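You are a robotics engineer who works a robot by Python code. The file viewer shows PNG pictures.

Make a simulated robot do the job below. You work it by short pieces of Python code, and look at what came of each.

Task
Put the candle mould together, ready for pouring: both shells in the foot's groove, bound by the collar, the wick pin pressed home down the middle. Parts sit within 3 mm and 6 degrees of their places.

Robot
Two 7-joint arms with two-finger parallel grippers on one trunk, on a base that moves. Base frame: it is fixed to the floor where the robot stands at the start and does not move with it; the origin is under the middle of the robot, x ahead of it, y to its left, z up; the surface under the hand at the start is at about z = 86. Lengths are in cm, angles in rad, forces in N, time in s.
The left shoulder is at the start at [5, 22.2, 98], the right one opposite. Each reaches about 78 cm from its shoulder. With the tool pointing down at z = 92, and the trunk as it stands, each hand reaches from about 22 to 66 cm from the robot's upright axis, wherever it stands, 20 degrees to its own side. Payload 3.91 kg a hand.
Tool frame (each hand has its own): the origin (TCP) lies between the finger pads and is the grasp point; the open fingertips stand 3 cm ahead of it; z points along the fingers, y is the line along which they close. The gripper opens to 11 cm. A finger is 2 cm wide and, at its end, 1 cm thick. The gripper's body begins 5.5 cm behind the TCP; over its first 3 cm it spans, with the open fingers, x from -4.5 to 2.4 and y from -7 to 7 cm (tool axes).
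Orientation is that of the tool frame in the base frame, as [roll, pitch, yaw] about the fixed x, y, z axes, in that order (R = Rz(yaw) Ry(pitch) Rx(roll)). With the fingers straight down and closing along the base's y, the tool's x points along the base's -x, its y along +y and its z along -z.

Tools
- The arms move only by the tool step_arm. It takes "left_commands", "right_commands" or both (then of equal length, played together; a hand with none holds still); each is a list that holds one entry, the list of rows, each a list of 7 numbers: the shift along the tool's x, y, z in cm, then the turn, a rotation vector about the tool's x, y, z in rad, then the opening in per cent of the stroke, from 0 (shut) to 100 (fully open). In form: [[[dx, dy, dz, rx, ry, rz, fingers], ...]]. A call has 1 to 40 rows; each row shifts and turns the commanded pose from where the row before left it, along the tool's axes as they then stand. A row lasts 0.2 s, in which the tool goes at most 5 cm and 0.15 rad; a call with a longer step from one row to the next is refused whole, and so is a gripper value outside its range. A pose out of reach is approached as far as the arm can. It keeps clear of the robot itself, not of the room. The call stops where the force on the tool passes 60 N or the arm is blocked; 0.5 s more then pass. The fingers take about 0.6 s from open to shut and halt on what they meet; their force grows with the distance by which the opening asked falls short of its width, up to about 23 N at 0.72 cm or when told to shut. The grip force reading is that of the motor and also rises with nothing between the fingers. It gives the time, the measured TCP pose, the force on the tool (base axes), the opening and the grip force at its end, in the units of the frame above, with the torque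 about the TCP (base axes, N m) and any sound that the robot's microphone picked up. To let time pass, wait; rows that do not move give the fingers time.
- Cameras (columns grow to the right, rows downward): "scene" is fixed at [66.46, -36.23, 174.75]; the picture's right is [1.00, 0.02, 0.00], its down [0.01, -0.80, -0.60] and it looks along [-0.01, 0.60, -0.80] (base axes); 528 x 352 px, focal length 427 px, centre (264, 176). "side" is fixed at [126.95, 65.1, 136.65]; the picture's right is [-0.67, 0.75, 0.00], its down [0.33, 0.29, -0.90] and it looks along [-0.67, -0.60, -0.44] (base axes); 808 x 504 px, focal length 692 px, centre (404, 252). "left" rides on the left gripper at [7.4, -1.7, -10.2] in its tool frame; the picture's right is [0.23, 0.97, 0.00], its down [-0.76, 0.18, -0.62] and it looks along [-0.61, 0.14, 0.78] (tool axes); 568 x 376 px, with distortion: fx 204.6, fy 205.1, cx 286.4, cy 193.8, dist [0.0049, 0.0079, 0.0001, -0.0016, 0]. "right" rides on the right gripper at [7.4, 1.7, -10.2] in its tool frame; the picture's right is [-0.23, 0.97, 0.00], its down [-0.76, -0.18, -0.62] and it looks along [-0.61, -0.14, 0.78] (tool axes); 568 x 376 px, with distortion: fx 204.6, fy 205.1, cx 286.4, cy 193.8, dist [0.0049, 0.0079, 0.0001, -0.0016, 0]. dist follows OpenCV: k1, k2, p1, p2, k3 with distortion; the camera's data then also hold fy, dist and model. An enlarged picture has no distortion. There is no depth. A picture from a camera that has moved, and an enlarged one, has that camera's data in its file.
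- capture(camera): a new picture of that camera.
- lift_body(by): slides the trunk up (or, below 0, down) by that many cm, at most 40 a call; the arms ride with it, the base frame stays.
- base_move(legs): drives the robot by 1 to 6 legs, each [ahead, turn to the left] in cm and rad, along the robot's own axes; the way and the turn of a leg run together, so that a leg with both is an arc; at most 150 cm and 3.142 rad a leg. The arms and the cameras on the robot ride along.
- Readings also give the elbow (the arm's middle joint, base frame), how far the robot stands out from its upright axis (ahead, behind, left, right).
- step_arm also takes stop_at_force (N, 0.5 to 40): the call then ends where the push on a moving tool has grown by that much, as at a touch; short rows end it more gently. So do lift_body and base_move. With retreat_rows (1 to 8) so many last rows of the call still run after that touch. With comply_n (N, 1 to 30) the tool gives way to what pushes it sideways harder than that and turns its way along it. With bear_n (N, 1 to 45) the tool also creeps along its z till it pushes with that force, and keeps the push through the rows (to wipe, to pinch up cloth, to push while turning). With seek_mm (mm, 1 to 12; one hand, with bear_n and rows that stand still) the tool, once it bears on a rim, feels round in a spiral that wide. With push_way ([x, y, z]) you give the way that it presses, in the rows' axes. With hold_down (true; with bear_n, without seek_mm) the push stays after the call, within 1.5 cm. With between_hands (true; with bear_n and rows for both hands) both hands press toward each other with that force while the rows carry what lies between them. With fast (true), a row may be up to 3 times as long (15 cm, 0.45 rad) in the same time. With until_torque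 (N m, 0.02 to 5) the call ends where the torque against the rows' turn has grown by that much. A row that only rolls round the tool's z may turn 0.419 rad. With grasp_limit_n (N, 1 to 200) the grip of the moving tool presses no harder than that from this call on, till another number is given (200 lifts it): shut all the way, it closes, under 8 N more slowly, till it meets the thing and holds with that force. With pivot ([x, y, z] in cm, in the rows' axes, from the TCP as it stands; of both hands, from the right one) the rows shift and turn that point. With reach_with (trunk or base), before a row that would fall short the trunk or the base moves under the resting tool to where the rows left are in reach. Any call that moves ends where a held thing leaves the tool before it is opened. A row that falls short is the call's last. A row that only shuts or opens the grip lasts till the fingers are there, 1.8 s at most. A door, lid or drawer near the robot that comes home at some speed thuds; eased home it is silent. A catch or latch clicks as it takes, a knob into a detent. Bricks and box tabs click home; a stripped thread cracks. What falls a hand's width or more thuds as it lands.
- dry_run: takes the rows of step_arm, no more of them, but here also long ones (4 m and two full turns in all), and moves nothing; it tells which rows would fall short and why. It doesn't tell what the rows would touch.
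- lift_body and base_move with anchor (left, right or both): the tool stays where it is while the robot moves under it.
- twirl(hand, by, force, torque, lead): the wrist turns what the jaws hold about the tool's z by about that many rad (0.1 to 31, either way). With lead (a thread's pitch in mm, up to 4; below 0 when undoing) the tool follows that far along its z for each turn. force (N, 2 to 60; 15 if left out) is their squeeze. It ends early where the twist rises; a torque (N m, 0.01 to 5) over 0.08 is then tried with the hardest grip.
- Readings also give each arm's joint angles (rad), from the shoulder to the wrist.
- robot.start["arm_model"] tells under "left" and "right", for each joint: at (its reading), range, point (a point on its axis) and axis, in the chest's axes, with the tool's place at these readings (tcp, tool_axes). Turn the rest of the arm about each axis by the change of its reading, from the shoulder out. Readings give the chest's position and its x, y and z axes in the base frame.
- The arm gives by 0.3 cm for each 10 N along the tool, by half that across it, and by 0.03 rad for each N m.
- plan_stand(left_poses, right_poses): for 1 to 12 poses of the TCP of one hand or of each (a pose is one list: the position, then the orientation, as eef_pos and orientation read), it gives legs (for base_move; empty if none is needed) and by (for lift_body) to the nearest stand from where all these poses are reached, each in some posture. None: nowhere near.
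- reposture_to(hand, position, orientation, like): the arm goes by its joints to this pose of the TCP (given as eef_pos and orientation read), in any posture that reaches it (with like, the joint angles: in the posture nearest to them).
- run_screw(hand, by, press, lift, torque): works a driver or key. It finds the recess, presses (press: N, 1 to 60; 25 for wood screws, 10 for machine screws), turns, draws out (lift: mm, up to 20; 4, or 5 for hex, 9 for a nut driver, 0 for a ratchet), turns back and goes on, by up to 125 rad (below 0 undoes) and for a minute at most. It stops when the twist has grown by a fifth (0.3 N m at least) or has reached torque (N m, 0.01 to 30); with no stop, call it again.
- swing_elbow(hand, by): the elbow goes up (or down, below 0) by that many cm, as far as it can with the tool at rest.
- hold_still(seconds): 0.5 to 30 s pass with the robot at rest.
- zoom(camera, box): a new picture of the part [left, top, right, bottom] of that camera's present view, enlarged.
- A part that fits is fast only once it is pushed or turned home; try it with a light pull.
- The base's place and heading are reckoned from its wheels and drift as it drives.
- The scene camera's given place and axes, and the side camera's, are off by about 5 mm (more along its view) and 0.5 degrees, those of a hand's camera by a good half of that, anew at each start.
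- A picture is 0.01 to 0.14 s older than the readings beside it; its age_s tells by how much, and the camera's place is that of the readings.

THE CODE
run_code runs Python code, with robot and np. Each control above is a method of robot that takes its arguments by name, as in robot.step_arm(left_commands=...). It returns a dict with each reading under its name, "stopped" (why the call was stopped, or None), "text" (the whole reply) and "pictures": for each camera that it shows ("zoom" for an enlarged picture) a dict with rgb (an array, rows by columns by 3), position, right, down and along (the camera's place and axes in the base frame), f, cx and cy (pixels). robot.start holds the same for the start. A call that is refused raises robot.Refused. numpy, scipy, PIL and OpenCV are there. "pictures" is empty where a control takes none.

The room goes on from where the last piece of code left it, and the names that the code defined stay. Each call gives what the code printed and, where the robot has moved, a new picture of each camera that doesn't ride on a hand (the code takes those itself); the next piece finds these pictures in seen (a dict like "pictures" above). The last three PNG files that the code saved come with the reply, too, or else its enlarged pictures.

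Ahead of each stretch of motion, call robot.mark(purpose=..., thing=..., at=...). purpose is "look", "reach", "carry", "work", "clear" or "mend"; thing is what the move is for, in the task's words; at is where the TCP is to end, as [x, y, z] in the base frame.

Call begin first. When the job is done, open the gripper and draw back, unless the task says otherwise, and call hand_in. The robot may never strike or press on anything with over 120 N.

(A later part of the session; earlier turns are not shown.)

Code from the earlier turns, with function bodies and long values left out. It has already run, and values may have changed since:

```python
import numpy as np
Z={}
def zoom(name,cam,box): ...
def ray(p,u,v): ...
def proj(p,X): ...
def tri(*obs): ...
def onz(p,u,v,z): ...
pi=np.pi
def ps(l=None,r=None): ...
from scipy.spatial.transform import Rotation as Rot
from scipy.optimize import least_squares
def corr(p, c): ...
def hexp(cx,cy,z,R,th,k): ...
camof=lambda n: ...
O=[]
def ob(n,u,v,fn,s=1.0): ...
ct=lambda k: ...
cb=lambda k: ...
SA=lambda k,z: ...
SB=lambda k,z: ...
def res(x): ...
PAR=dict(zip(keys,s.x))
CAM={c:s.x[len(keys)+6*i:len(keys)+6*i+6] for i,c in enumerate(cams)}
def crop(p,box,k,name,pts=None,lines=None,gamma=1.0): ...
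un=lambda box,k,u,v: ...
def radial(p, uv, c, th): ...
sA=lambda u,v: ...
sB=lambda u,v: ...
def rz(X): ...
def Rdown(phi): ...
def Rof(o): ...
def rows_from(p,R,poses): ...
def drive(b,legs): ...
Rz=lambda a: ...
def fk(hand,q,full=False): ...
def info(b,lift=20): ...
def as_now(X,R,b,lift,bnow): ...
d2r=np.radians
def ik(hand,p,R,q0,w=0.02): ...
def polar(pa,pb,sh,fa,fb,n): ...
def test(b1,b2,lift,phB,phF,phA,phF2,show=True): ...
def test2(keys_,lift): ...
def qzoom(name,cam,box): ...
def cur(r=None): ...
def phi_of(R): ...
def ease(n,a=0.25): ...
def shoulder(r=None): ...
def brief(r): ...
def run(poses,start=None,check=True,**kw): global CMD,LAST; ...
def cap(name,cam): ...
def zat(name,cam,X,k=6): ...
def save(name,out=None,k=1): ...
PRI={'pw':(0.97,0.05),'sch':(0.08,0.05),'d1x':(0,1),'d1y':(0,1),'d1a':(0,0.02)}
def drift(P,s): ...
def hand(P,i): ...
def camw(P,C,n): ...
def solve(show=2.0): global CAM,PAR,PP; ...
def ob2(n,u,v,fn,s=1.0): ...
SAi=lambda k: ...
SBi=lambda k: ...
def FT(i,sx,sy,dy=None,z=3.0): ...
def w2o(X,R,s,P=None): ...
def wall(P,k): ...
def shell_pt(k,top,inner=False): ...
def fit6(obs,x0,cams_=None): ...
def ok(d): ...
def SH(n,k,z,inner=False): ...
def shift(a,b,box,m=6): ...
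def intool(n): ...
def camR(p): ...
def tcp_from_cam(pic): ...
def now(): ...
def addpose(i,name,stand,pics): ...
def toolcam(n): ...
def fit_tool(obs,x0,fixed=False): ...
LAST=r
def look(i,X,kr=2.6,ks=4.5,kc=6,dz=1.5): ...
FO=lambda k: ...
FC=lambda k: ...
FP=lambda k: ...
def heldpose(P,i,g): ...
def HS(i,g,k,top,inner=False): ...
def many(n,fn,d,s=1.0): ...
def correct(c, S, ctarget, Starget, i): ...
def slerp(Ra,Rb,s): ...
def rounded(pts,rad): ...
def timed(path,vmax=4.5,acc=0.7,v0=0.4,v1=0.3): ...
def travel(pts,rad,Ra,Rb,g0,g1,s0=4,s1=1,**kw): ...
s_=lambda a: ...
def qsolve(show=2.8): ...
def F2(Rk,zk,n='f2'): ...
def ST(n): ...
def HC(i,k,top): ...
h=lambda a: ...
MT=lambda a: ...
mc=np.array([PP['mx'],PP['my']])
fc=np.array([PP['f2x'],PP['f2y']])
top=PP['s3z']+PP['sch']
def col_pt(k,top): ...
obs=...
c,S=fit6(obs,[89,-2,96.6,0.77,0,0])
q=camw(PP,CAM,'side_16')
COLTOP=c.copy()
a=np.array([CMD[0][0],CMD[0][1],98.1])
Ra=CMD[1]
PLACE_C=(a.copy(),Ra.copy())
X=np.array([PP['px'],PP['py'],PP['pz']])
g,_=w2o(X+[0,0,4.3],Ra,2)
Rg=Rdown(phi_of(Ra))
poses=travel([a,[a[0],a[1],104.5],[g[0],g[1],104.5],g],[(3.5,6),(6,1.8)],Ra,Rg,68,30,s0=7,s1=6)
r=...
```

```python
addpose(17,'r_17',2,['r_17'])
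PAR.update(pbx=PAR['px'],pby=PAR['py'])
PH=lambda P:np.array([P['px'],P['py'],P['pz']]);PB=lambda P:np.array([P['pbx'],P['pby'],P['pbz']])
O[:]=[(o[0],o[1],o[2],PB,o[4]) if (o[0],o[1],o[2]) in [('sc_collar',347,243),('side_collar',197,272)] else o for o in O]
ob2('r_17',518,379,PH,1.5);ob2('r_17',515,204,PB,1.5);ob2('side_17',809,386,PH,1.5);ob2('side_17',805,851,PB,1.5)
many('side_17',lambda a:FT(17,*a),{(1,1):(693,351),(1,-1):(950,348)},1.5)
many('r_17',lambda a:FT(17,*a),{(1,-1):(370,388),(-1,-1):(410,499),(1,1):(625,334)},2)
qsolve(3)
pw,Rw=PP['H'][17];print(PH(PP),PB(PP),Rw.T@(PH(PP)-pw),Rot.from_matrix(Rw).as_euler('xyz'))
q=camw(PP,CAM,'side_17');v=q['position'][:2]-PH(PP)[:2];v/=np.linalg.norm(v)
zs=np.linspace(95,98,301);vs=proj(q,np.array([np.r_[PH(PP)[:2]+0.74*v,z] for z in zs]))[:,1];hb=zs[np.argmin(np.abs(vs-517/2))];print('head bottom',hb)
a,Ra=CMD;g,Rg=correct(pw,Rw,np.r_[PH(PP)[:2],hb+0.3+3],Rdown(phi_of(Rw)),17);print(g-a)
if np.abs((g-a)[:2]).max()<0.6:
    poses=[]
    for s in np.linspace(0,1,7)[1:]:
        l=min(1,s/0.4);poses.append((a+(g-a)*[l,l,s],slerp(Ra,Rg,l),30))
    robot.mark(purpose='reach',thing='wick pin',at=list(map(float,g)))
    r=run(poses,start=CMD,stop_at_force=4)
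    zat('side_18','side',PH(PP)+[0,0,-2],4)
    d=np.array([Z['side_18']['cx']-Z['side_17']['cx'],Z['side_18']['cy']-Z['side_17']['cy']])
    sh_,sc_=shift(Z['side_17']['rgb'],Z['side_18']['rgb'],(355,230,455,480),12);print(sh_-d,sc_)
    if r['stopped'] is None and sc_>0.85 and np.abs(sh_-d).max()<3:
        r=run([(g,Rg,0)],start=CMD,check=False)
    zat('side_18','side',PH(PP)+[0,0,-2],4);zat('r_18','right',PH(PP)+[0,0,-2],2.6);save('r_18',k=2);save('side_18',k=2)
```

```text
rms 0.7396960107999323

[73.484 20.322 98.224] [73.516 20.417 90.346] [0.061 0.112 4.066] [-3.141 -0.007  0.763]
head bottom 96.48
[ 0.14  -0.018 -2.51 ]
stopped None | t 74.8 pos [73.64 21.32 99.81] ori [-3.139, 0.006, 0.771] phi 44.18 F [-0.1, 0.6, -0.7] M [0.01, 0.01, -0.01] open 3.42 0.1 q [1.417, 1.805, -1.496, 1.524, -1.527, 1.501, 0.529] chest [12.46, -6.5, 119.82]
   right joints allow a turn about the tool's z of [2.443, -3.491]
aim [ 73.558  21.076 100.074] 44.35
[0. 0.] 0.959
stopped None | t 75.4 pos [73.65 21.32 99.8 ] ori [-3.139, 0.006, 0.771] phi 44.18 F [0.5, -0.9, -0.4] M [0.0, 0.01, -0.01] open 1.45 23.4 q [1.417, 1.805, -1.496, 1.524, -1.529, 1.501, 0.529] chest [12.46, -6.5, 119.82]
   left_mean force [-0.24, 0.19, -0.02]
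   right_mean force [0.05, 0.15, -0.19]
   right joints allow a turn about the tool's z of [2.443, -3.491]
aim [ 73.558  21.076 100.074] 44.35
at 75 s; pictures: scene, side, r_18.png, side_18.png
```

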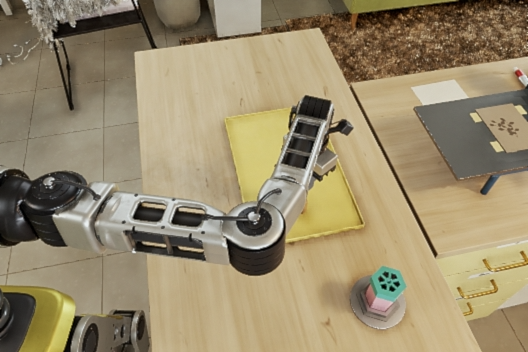

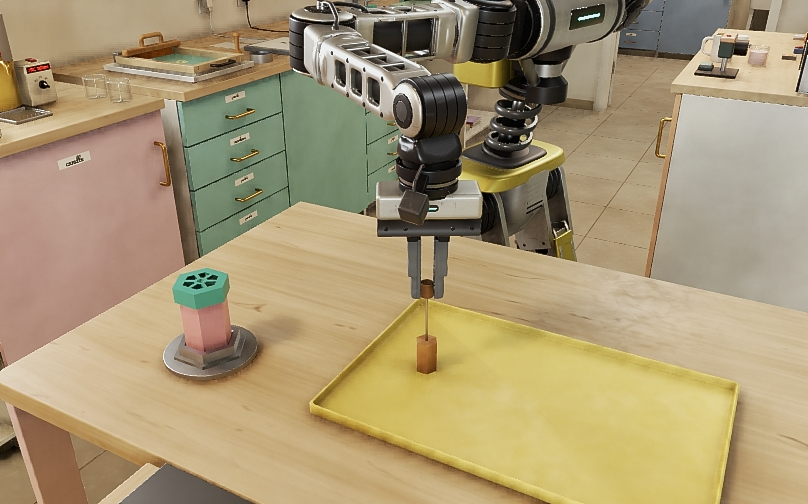

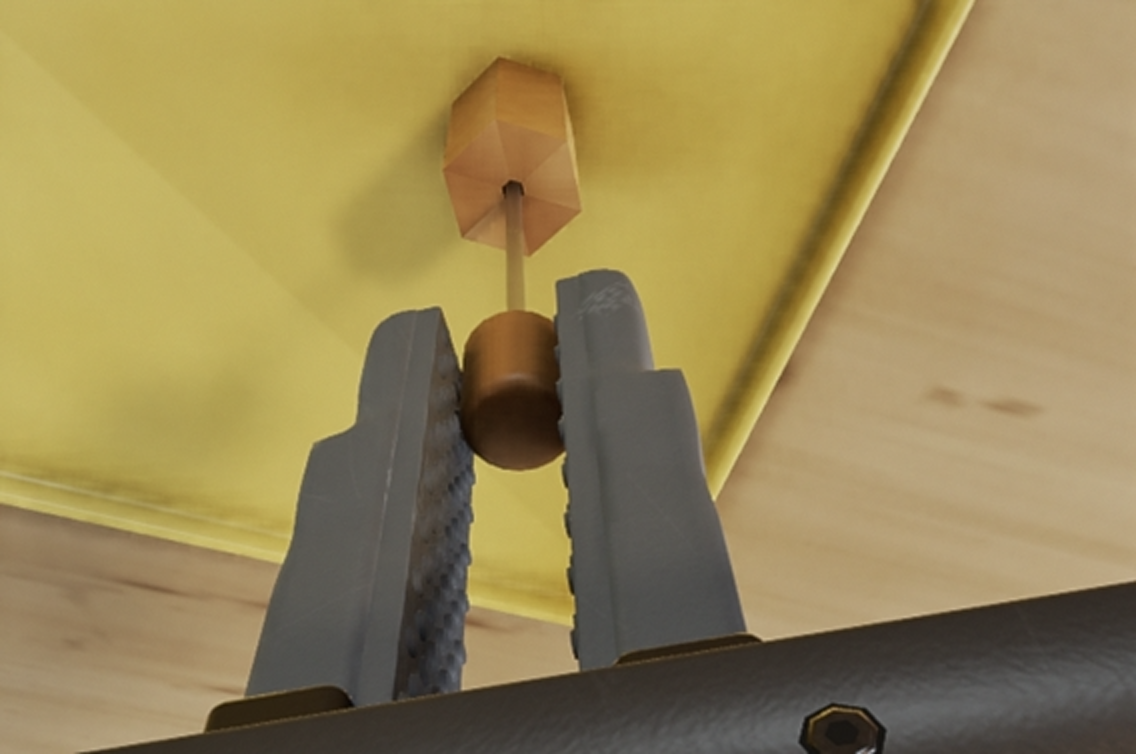

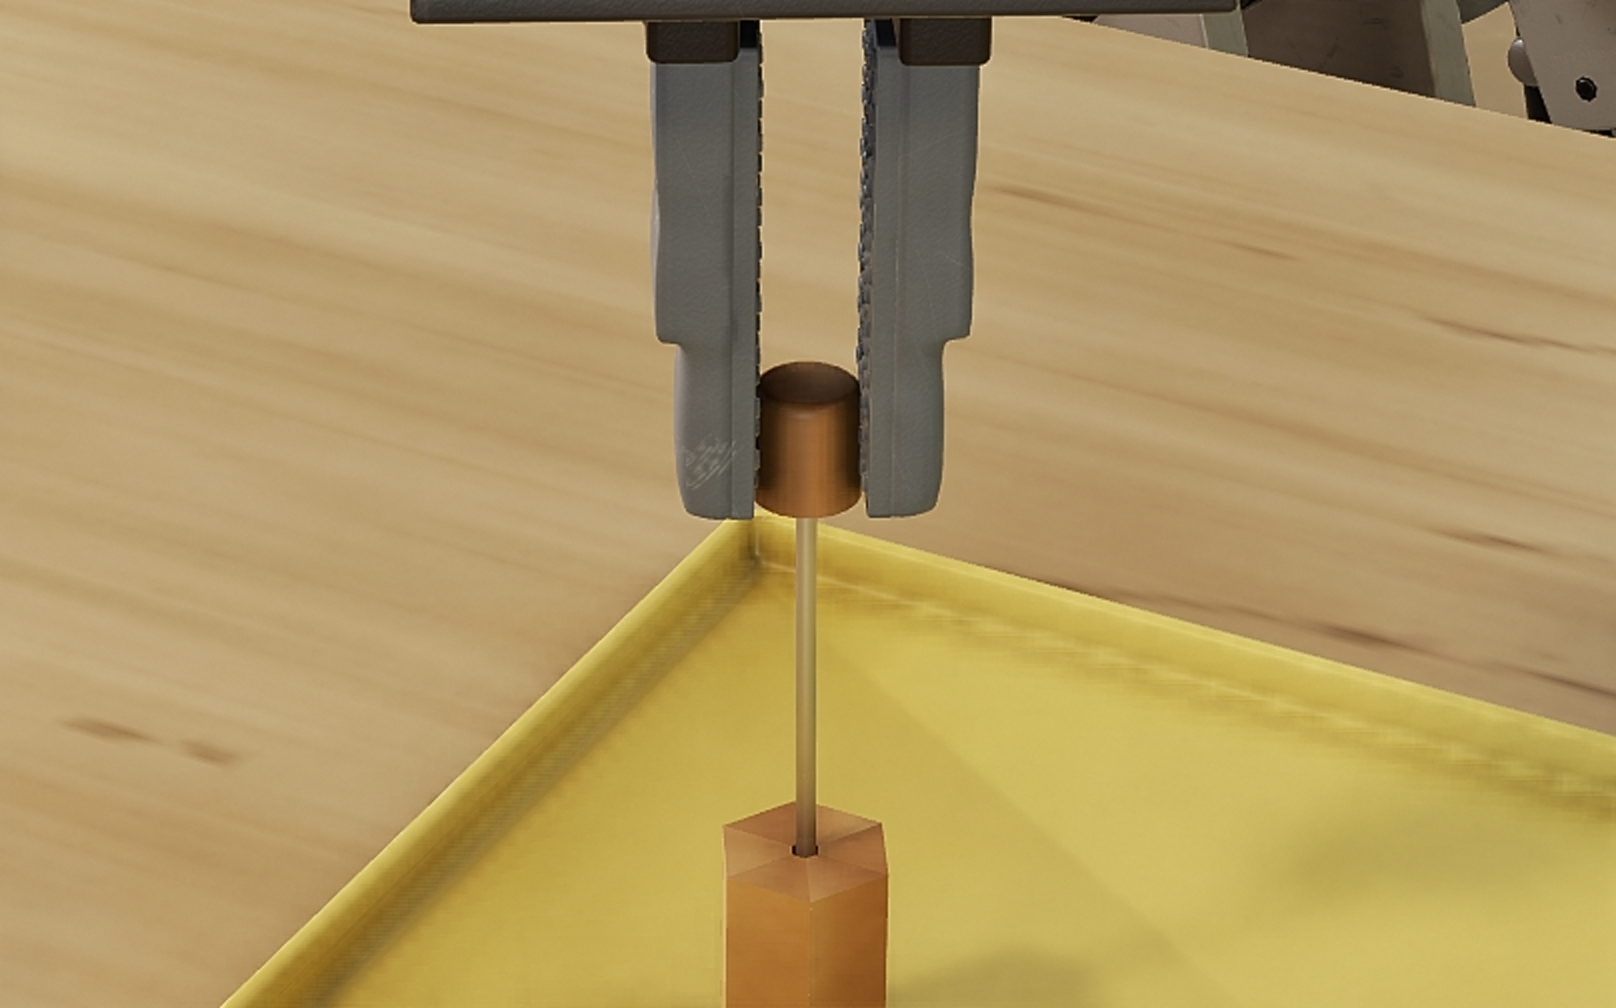

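```python
a,Ra=CMD;g=PLACE_C[0].copy();g[2]=111.3
robot.mark(purpose='carry',thing='wick pin',at=list(map(float,g)))
r=run([(a+[0,0,dz],Ra,0) for dz in np.arange(0.5,5.01,0.5)],start=CMD,stop_at_force=6)
zat('side_19','side',PH(PP)+[0,0,-2],4)
sh_,sc_=shift(Z['side_18']['rgb'],Z['side_19']['rgb'],(350,435,455,490),12);print(sh_,sc_)
if r['stopped'] is None and sc_>0.9 and np.abs(sh_).max()<6:
    a,Ra=CMD
    poses=travel([a,[a[0],a[1],114],[g[0],g[1],114],g],[(8,8),(7,2.5)],Ra,Ra,0,0,vmax=4)
    r=run(poses,start=CMD)
    zat('r_20','right',COLTOP+[0,0,3],3.5);zat('side_20','side',COLTOP+[0,0,5.5],4.2);zat('sc_20','scene',COLTOP+[0,0,3],6)
    save('r_20',k=2);save('side_20',k=2);save('sc_20',k=2)
else: save('side_19',k=2)
```

```text
stopped None | t 77.8 pos [ 73.52  21.2  104.69] ori [-3.139, 0.004, 0.771] phi 44.18 F [-0.5, 0.7, 0.1] M [0.0, -0.02, -0.02] open 1.45 22.9 q [1.442, 1.805, -1.349, 1.522, -1.543, 1.672, 0.531] chest [12.46, -6.5, 119.82]
   right joints allow a turn about the tool's z of [2.443, -3.491]
aim [ 73.558  21.076 105.074] 44.35
[0. 0.] 0.997
stopped None | t 81.0 pos [ 89.19  -1.29 110.89] ori [-3.139, 0.006, 0.771] phi 44.18 F [0.8, 0.0, -0.2] M [0.03, 0.04, 0.0] open 1.45 23.0 q [1.089, 2.021, -1.138, 0.789, -1.421, 1.714, -0.367] chest [12.46, -6.56, 119.71]
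   right joints allow a turn about the tool's z of [3.316, -2.618]
aim [ 89.196  -1.343 111.3  ] 44.35
at 81 s; pictures: scene, side, r_20.png, side_20.png, sc_20.png
```

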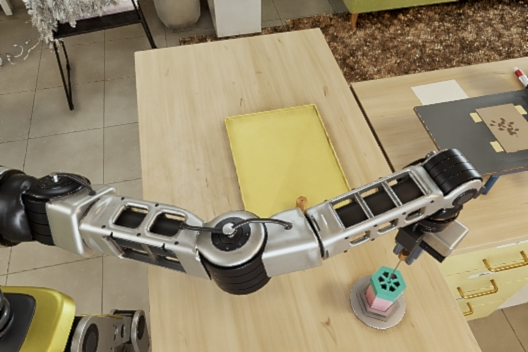

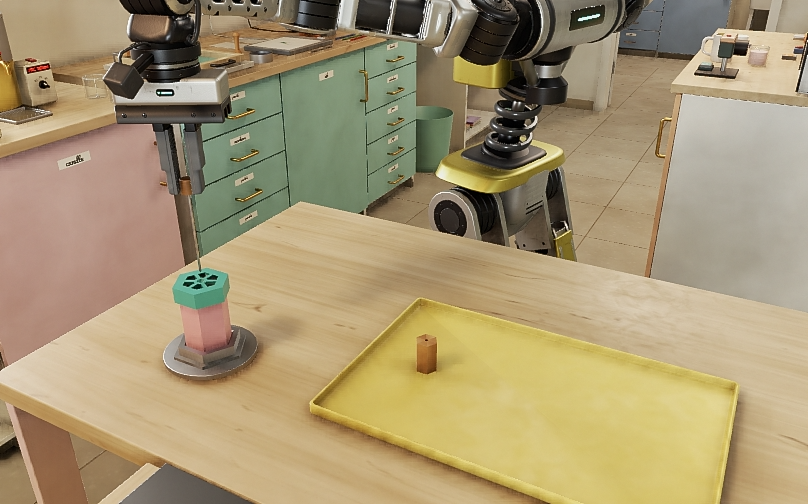

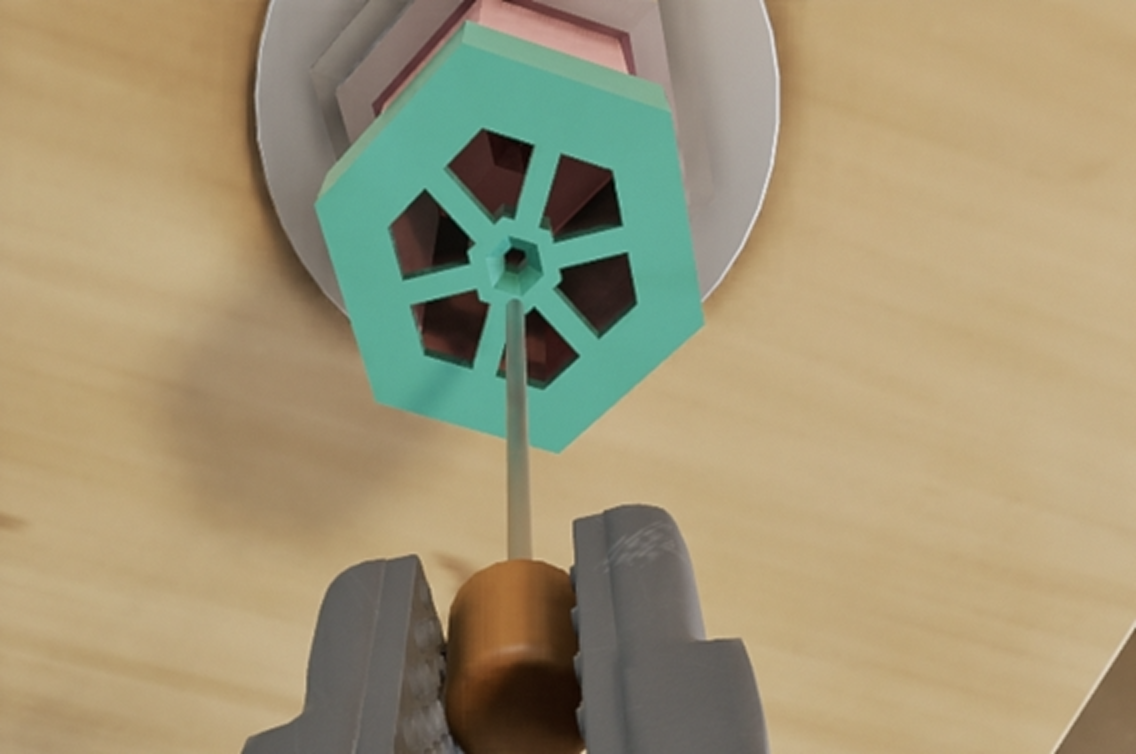

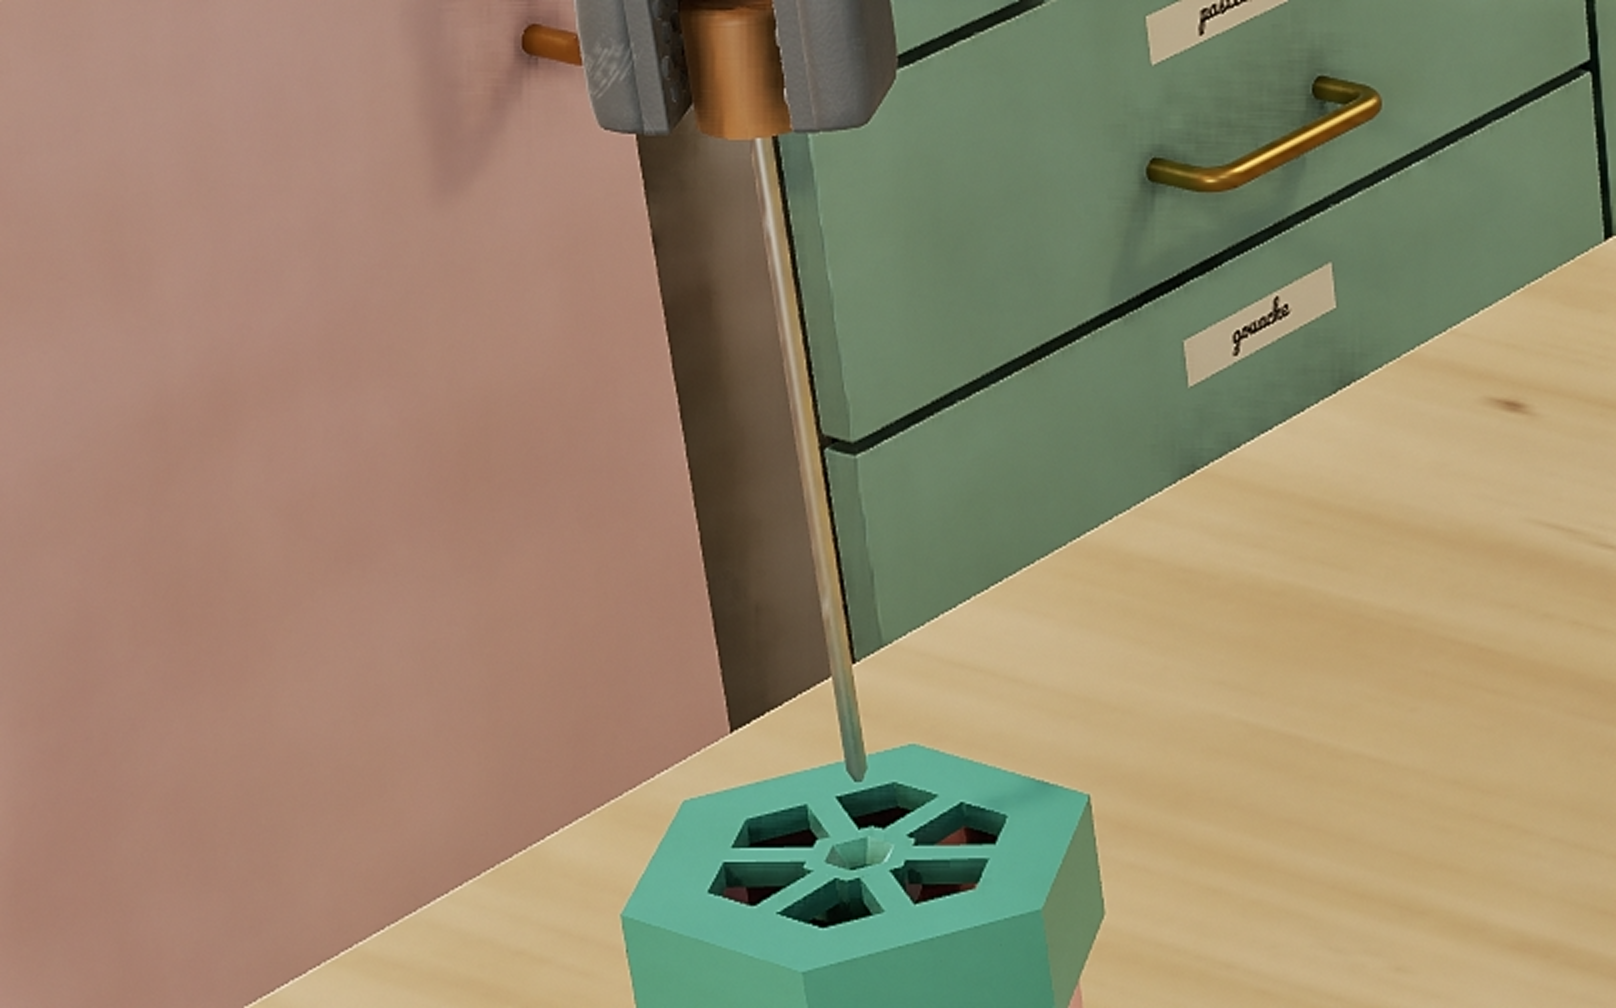

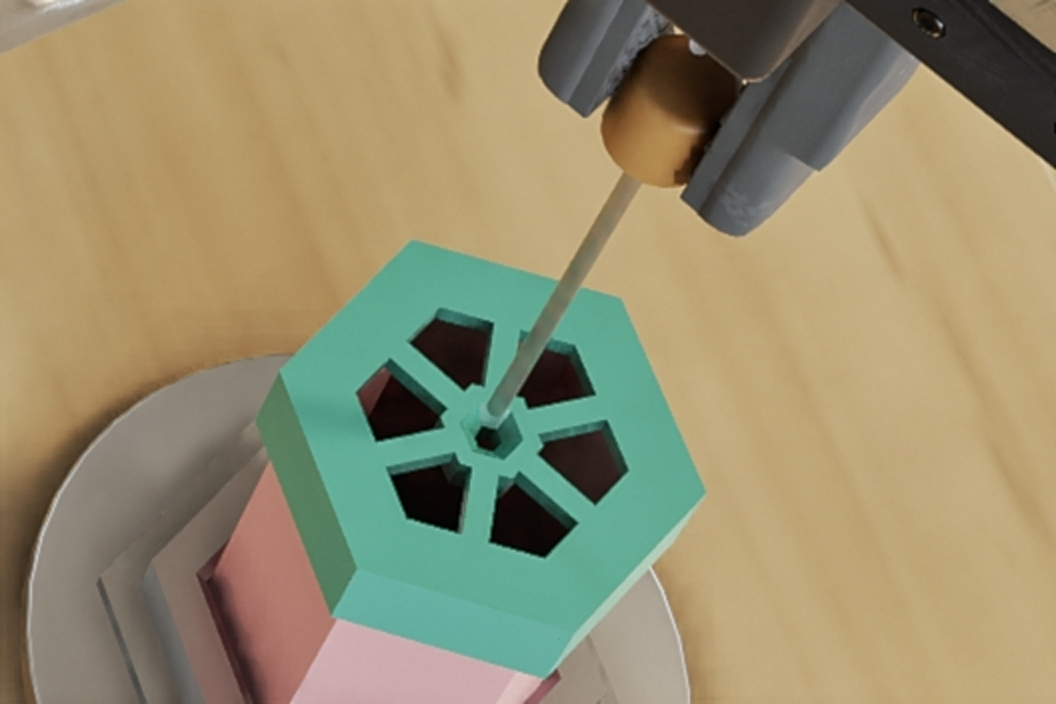

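```python
addpose(20,'r_20',2,['r_20'])
PAR.update(kx=COLTOP[0],ky=COLTOP[1],kz=COLTOP[2],kth=-0.278,tx=89,ty=-2.2,tzz=97.8)
KT=lambda k:(lambda P:hexp(P['kx'],P['ky'],P['kz'],P['cR'],P['kth'],k))
many('r_20',KT,{1:(461,44),0:(670,111),5:(705,323),4:(558,454),3:(374,402),2:(314,205)},.7)
many('side_20',KT,{0:(621,914),1:(803,973),2:(1042,909),3:(1089,795),4:(912,743),5:(684,801)})
many('sc_20',KT,{0:(706,493),1:(621,298),2:(412,240),3:(279,372),4:(356,568),5:(572,633)})
TP=lambda P:np.array([P['tx'],P['ty'],P['tzz']])
ob2('side_20',856,768,TP);ob2('sc_20',497,409,TP);ob2('r_20',514,306,TP)
many('r_20',lambda a:FT(20,*a),{(1,-1):(417,554),(1,1):(573,521)},2)
many('sc_20',lambda a:FT(20,*a),{(-1,-1):(587,117),(-1,1):(681,197)},1.5)
qsolve(3)
K=np.array([PP['kx'],PP['ky'],PP['kz']]);tip=TP(PP);print('collar',K,'foot',PP['f2x'],PP['f2y'],'tip',tip,'tcp',PP['H'][20][0])
Qs={n:camw(PP,CAM,n) for n in ['r_20','side_20','sc_20']}
ang=np.linspace(0,2*pi,90)
def circ(c,r): return c+r*np.stack([np.cos(ang),np.sin(ang),0*ang],1)
def fh(x):
    C={n:2*proj(Qs[n],circ(x[:3],x[3])) for n in Qs}
    def ld(n,uv):
        A,B=2*proj(Qs[n],np.array([tip,x[:3]]));d=(B-A)/np.linalg.norm(B-A);e=np.array(uv)-A;return d[0]*e[1]-d[1]*e[0]
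    return [C['sc_20'][:,0].min()-601,C['sc_20'][:,1].max()-187,C['side_20'][:,1].max()-139,C['side_20'][:,0].min()-697,C['r_20'][:,1].min()-559,ld('sc_20',(632,178)),ld('r_20',(520,555)),ld('side_20',(761,142))]
s=least_squares(fh,[89,-2,107.7,0.76]);hbp=s.x[:3];print(s.x,s.fun)
ax=hbp-tip;print('len',np.linalg.norm(ax),'axis',ax/np.linalg.norm(ax))
pw,Rw=PP['H'][20];print('in tool',Rw.T@(hbp-pw),Rw.T@(tip-pw),Rot.from_matrix(Rw).as_euler('xyz'))
```

```text
rms 0.7289882517041592

collar [89.133 -2.043 96.56 ] foot 89.06134868935274 -2.1061197864411785 tip [88.915 -2.192 97.805] tcp [ 89.064  -2.209 110.999]
[ 88.855  -2.368 107.699   0.778] [-0.176  0.037  0.267 -0.206  0.447 -0.202 -0.971  0.807]
len 9.895813308159424 axis [-0.006 -0.018  1.   ]
in tool [-0.245 -0.022  3.301] [-0.032 -0.087 13.194] [-3.139  0.005  0.761]
at 81 s; pictures: none, as the robot has not moved
```

```python
Fb=np.array([PP['f2x'],PP['f2y'],PP['fz']-1.2]);max_=(K-Fb)/np.linalg.norm(K-Fb);u=ax/np.linalg.norm(ax)
D=Rot.from_rotvec(np.cross(u,max_)).as_matrix()
g,Rg=correct(tip,np.eye(3),K+0.3*max_,D,20);a,Ra=CMD;print(g-a)
robot.mark(purpose='carry',thing='wick pin',at=list(map(float,g)))
r=run([(a+(g-a)*s,slerp(Ra,Rg,s),0) for s in [0.25,0.5,0.75,1]],start=CMD,stop_at_force=3)
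zat('r_21','right',COLTOP+[0,0,3],3.5);zat('side_21','side',COLTOP+[0,0,5.5],4.2);zat('sc_21','scene',COLTOP+[0,0,3],6)
save('r_21',k=2);save('side_21',k=2);save('sc_21',k=2)
```

```text
[ 0.397  0.479 -0.952]
stopped None | t 82.2 pos [ 89.66  -0.83 109.98] ori [3.134, 0.026, 0.771] phi 44.18 F [-1.2, -0.3, 0.0] M [-0.01, -0.03, 0.02] open 1.45 23.0 q [1.066, 1.977, -1.138, 0.74, -1.429, 1.71, -0.379] chest [12.47, -6.55, 119.71]
   right joints allow a turn about the tool's z of [3.316, -2.618]
aim [ 89.593  -0.865 110.348] 44.35
at 82 s; pictures: scene, side, r_21.png, side_21.png, sc_21.png
```

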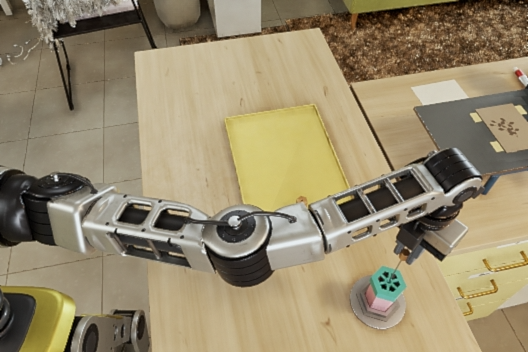

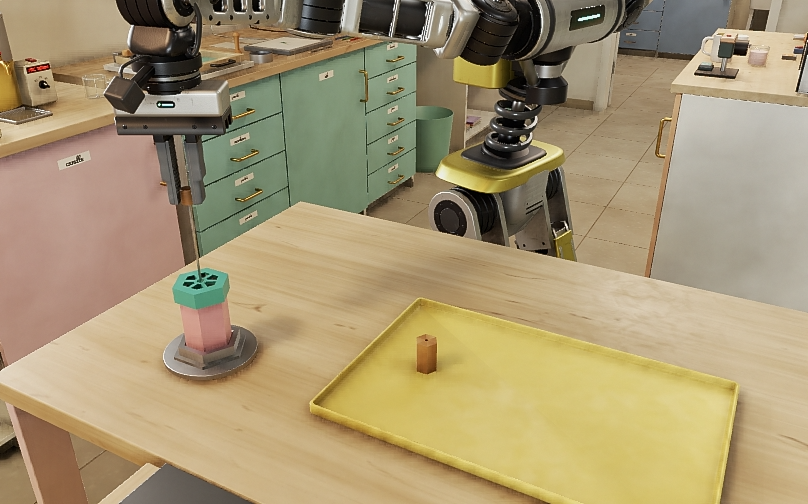

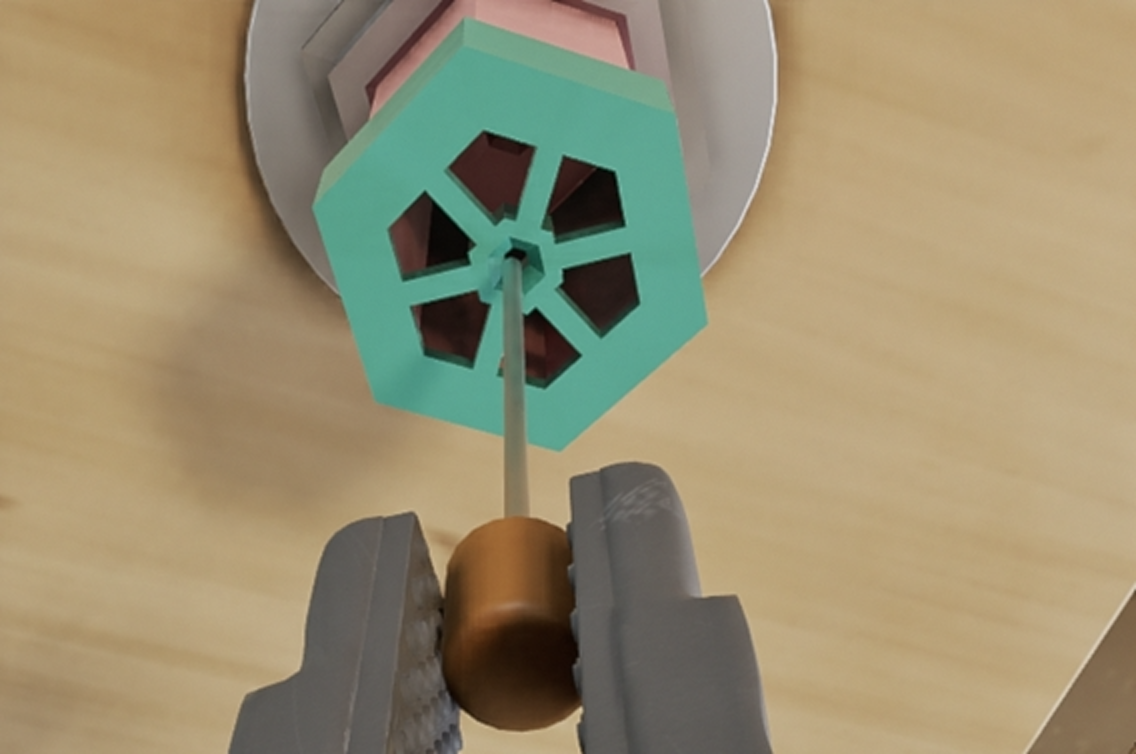

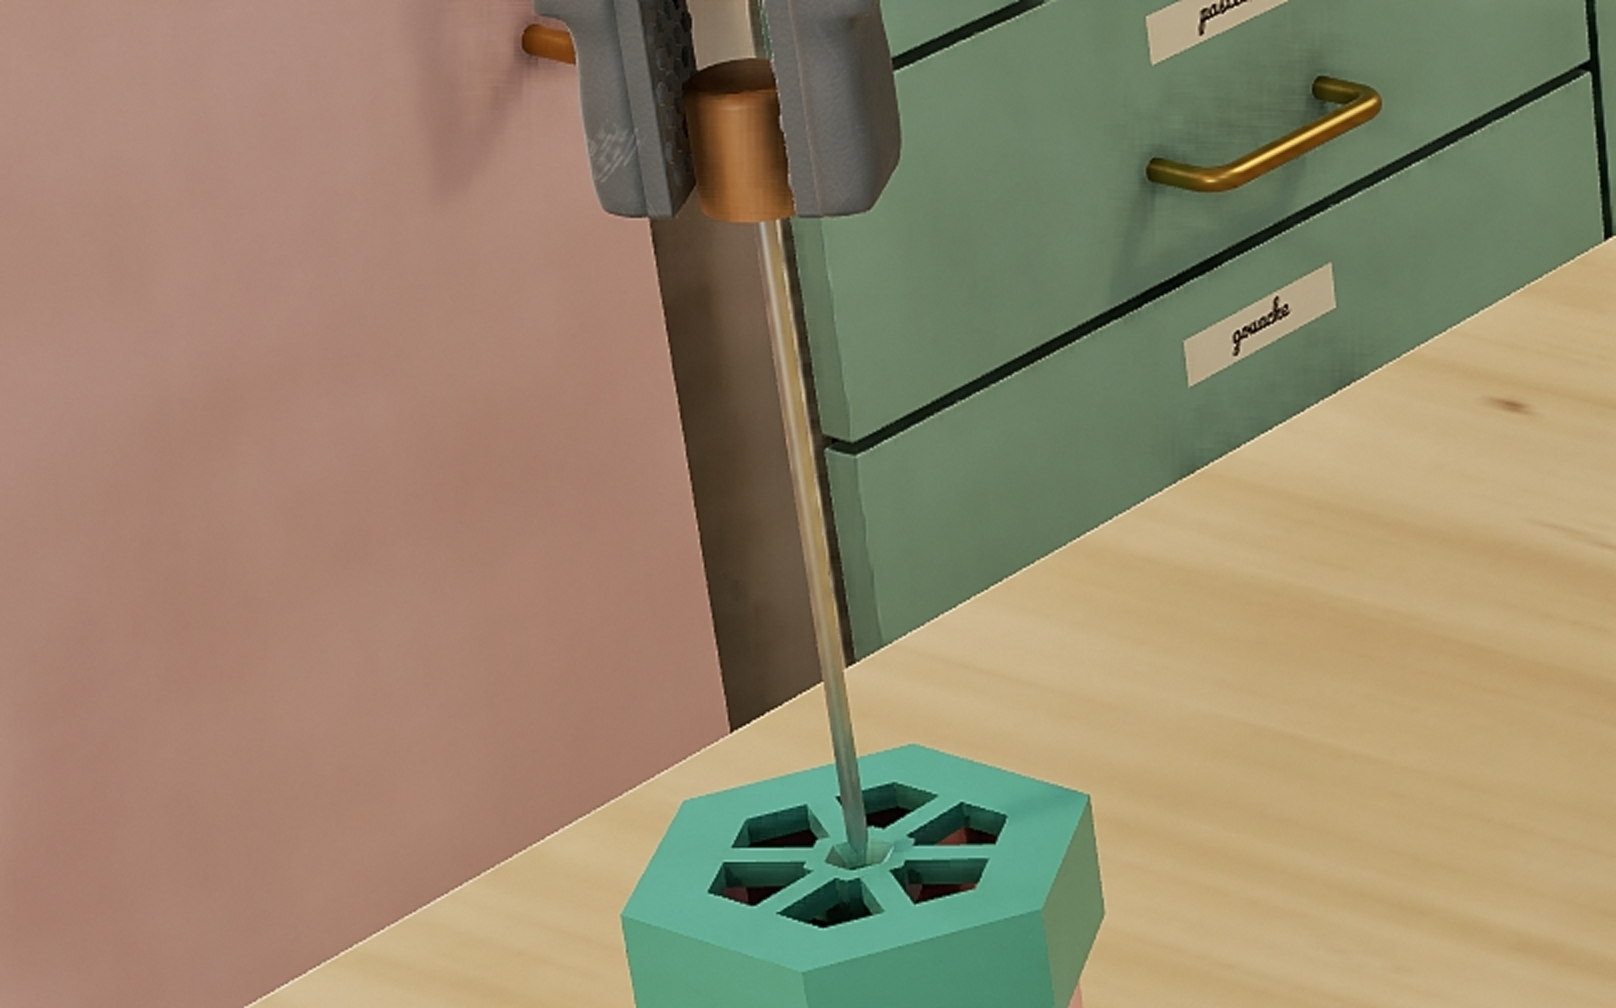

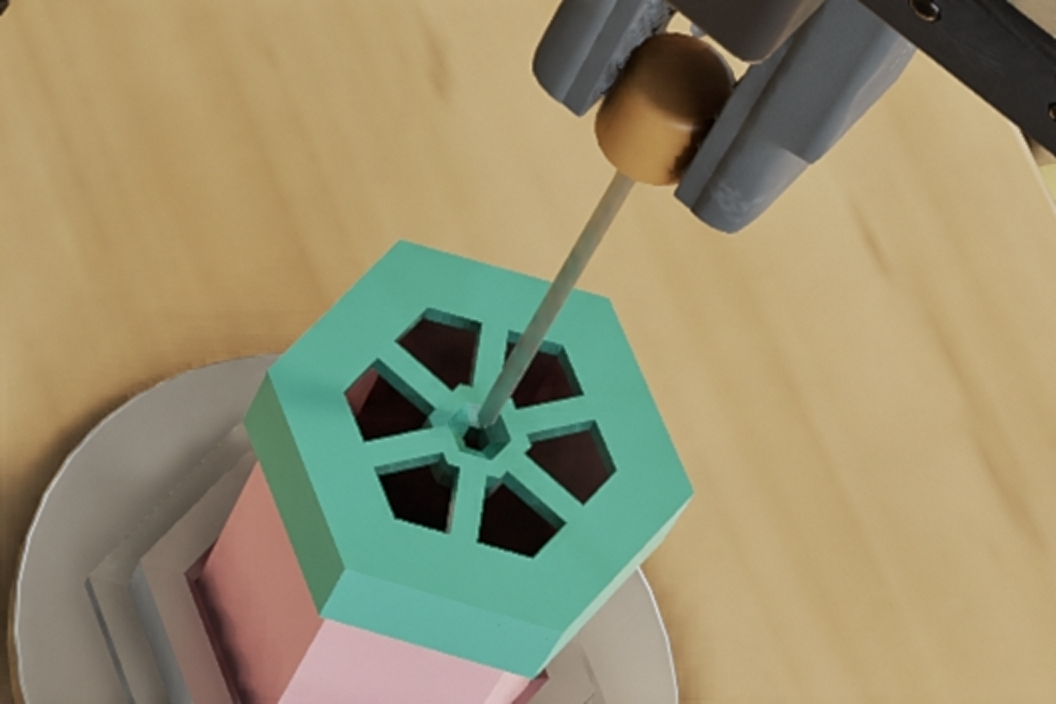

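```python
Qs={n:camw(PP,CAM,n) for n in ['side_21','sc_21']}
tip,e=tri((Qs['side_21'],859/2,845/2),(Qs['sc_21'],488/2,419/2));print('tip',tip,e,K)
def fh(x):
    C={n:2*proj(Qs[n],circ(x[:3],0.778)) for n in Qs}
    return [C['sc_21'][:,0].min()-595,C['sc_21'][:,1].max()-185,C['side_21'][:,1].max()-222,C['side_21'][:,0].min()-701]
s=least_squares(fh,[89,-2,106.7]);hbp=s.x;print('head',hbp,s.fun,(hbp-tip)/np.linalg.norm(hbp-tip))
err=K+max_*(tip[2]-K[2])-tip;print(err)
a,Ra=CMD;Dn=hbp[2]-K[2];poses=[]
ds=np.r_[0.15,0.35,0.6,0.9,np.arange(1.3,8.8,0.48),np.arange(8.9,Dn+0.45,0.17)]
for d in ds: poses.append((a+err*min(1,d/0.35)-max_*d,Ra,0))
A21=a.copy();z21=LAST['right_eef_pos'][2]
robot.mark(purpose='work',thing='wick pin',at=list(map(float,a-max_*Dn)))
if np.abs(err).max()<0.2:
    r=run(poses,start=CMD,stop_at_force=5);print(len(poses),'to go',Dn,'went',z21-r['right_eef_pos'][2])
zat('r_22','right',COLTOP+[0,0,0.5],2.5);zat('side_22','side',COLTOP+[0,0,0],6);zat('sc_22','scene',COLTOP+[0,0,-2],6)
save('r_22',k=2);save('side_22',k=2);save('sc_22',k=2)
```

```text
tip [89.223 -1.916 96.784] [0.02274047121636665, 0.022740471216354266] [89.133 -2.043 96.56 ]
head [ 89.254  -1.873 106.758] [-0.196 -0.088  0.021 -0.203] [0.003 0.004 1.   ]
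[-0.088 -0.126 -0.   ]
stopped stopped in row 27 (right hand): the force on the tool changed by as much as was asked; the commanded pose now lies on the row's line, as far along as the tool got | t 88.1 pos [ 89.38  -0.95 100.57] ori [3.133, 0.023, 0.772] phi 44.23 F [0.1, -0.7, 1.0] M [0.04, 0.01, -0.01] open 1.45 22.9 q [1.318, 1.984, -1.574, 0.852, -1.353, 1.48, -0.335] chest [12.45, -6.56, 119.73]
   right joints allow a turn about the tool's z of [3.316, -2.618]
   stopped in row 27 (right hand) the force on the tool changed by as much as was asked; the commanded pose now lies on the row's line, as far along as the tool got
aim [89.423 -1.062 99.749] 44.35
31 to go 10.19785832986662 went 9.41000000000001
at 88 s; pictures: scene, side, r_22.png, side_22.png, sc_22.png
```

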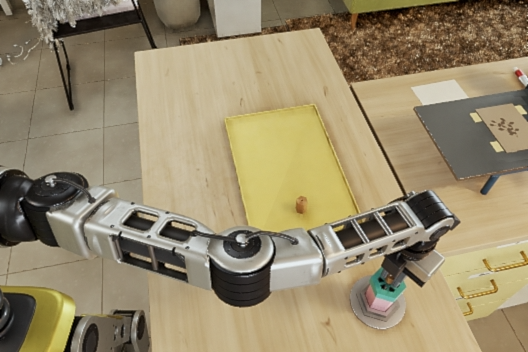

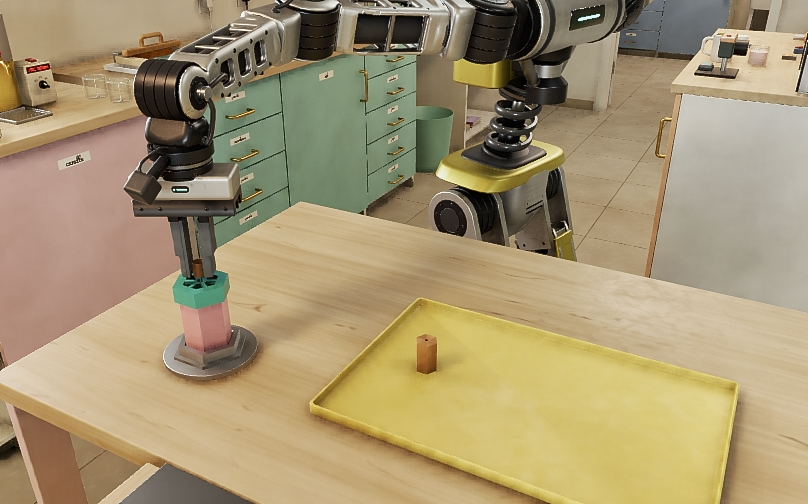

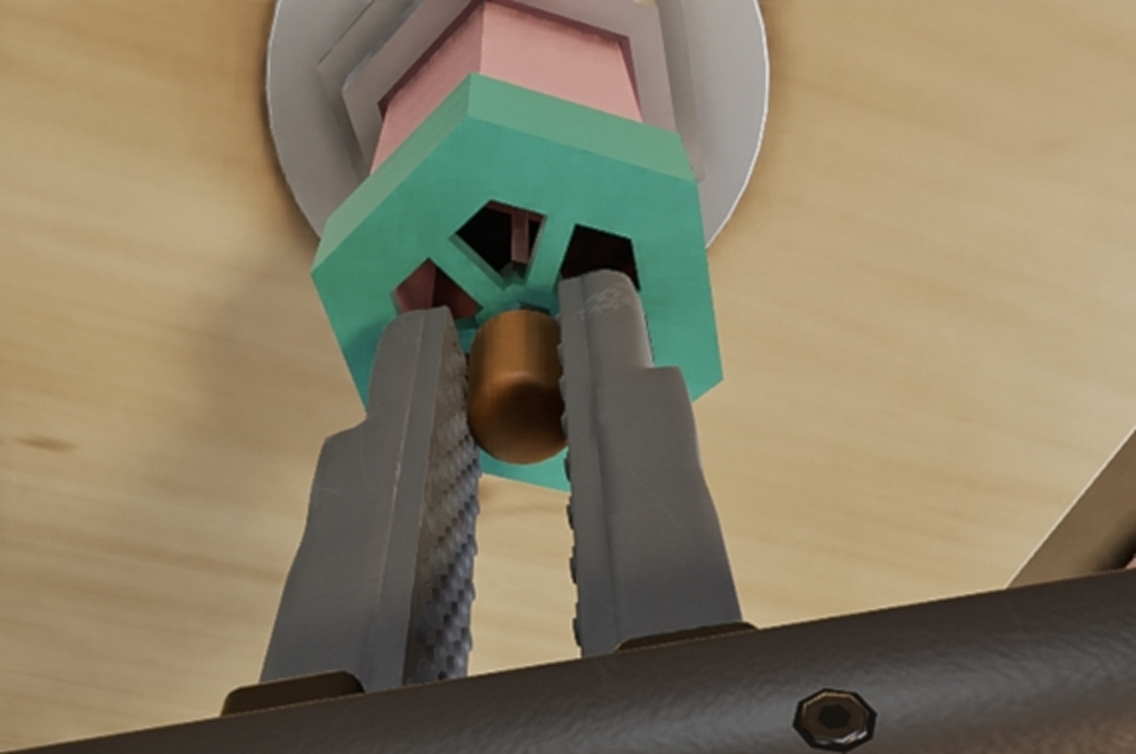

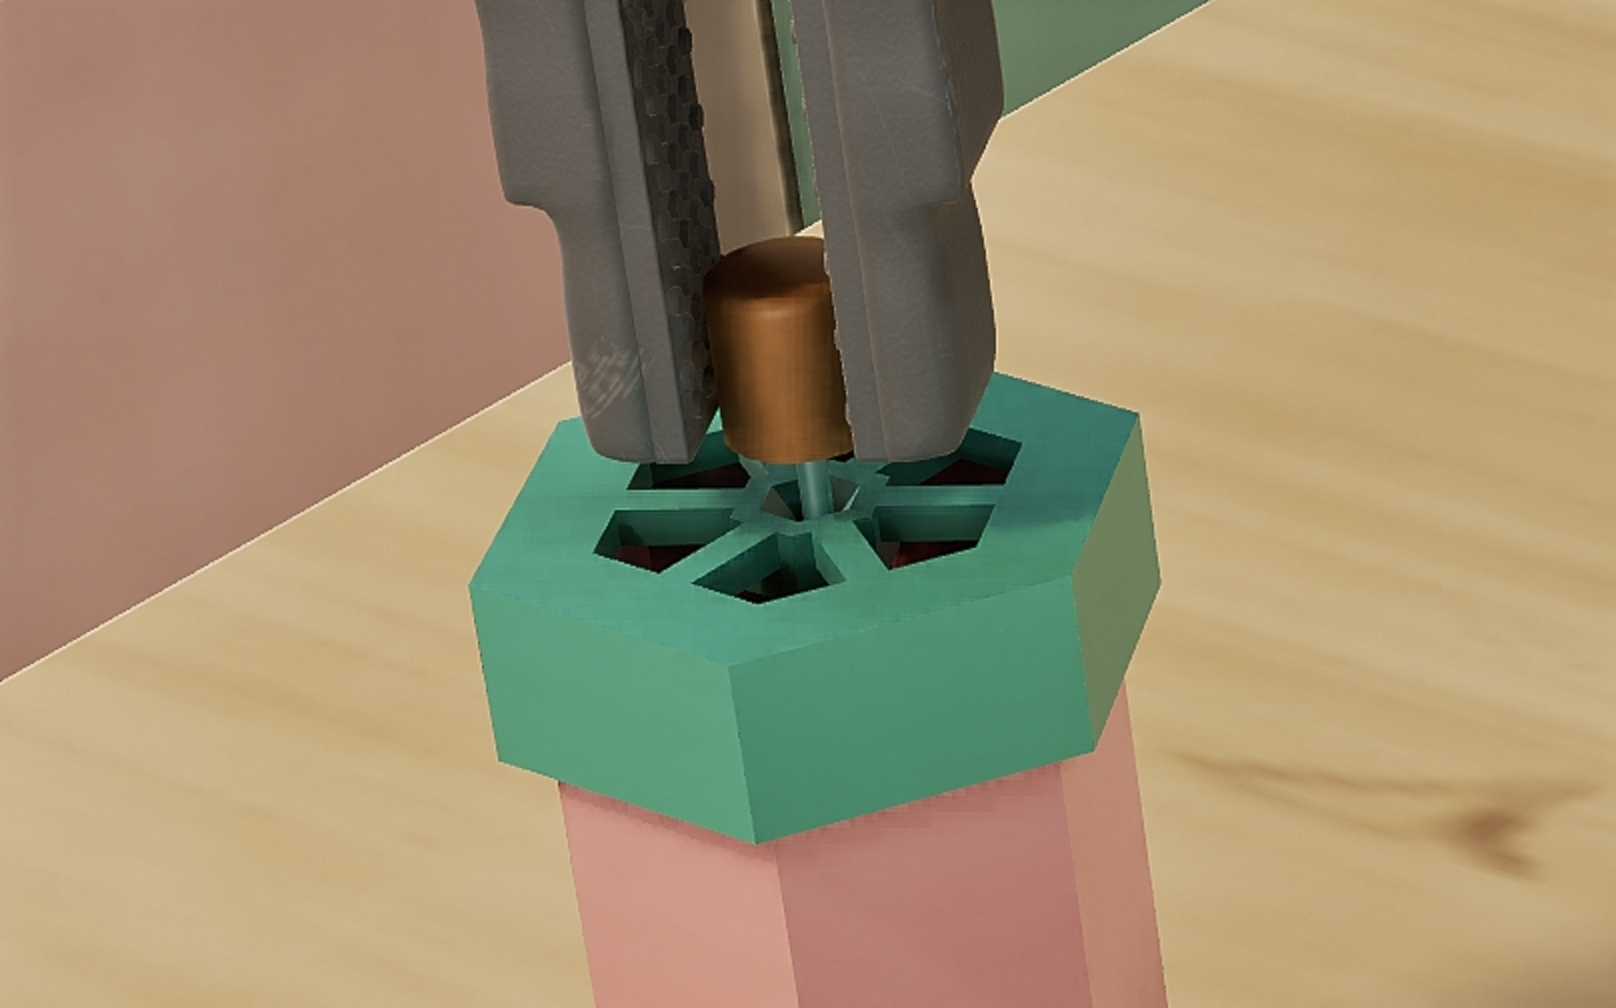

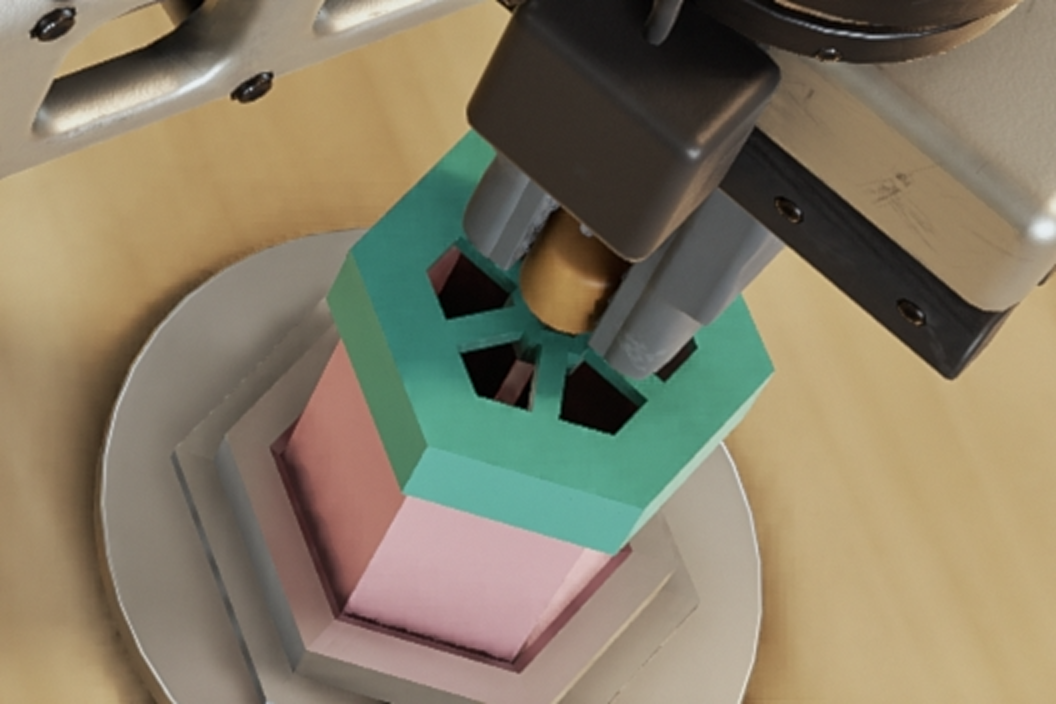

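```python
def comp(q,chest,heading,k,off=0):
    p,T,pts,axs=fk('right',q,True);Q=Rz(heading);p=p+T[:,2]*off
    J=np.array([np.r_[Q@np.cross(a,p-c),Q@a] for a,c in zip(axs,pts)]).T
    C=J@np.diag(1/np.array(k))@J.T
    rr=Q@p+np.array([0,0,75.])
    for e in np.eye(3)[:2]:
        j=np.r_[np.cross(e,rr),e];C+=np.outer(j,j)/6.0e5
    return C
q2=[2.489,1.89,-2.046,0.862,-2.019,1.702,-1.18];W=np.r_[-4.9,10.9,57.2,-48,56,-15]
dobs=np.r_[np.array([75.61,46.29,98.07])-[76.573,44.767,94.588],Rot.from_matrix(Rof([3.132,-0.018,2.045])@Rdown(d2r(116.27)).T).as_rotvec()]
kk=lambda x:np.exp(x)[[0,0,1,1,2,2,2]]
s=least_squares(lambda x:np.r_[(comp(q2,None,1.85,kk(x))@W-dobs)*[1,1,1,30,30,30],0.05*(x-np.log([48000,30000,10000]))],np.log([48000,30000,10000]));print(kk(s.x),s.fun,dobs)
KJ=kk(s.x)
Cn=comp(LAST['right_joint angles'],None,1.582,KJ,2.5);print('per 10 N up',Cn[:,2]*10);print(Cn[:3,:3]*10)
Qs={n:camw(PP,CAM,n) for n in ['side_22','sc_22']}
def fh(x):
    C={n:2*proj(Qs[n],circ(x[:3],0.778)) for n in Qs}
    return [C['sc_22'][:,0].min()-519,C['sc_22'][:,1].max()-334,C['side_22'][:,1].max()-463,C['side_22'][:,0].min()-723]
s=least_squares(fh,[89,-2,97.4]);print('head',s.x,s.fun,'gap',s.x[2]-K[2])
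print(2*proj(Qs['side_22'],np.array([KT(k)(PP) for k in range(4)])))
```

```text
[  65566.64    65566.64  1100453.657 1100453.657   12302.182   12302.182   12302.182] [ 0.366  0.372 -0.962  0.565 -0.676  0.345  0.016  0.18   0.01 ] [-0.963  1.523  3.482  0.02  -0.     0.016]
per 10 N up [-0.057 -0.12   0.132 -0.    -0.002 -0.002]
[[ 0.431 -0.049 -0.057]
 [-0.049  0.932 -0.12 ]
 [-0.057 -0.12   0.132]]
head [89.047 -2.094 97.367] [ 1.004  0.46  -0.077  0.698] gap 0.8066138843717994
[[ 468.526  588.924]
 [ 728.362  670.554]
 [1071.017  579.803]
 [1139.035  417.028]]
at 88 s; pictures: none, as the robot has not moved
```

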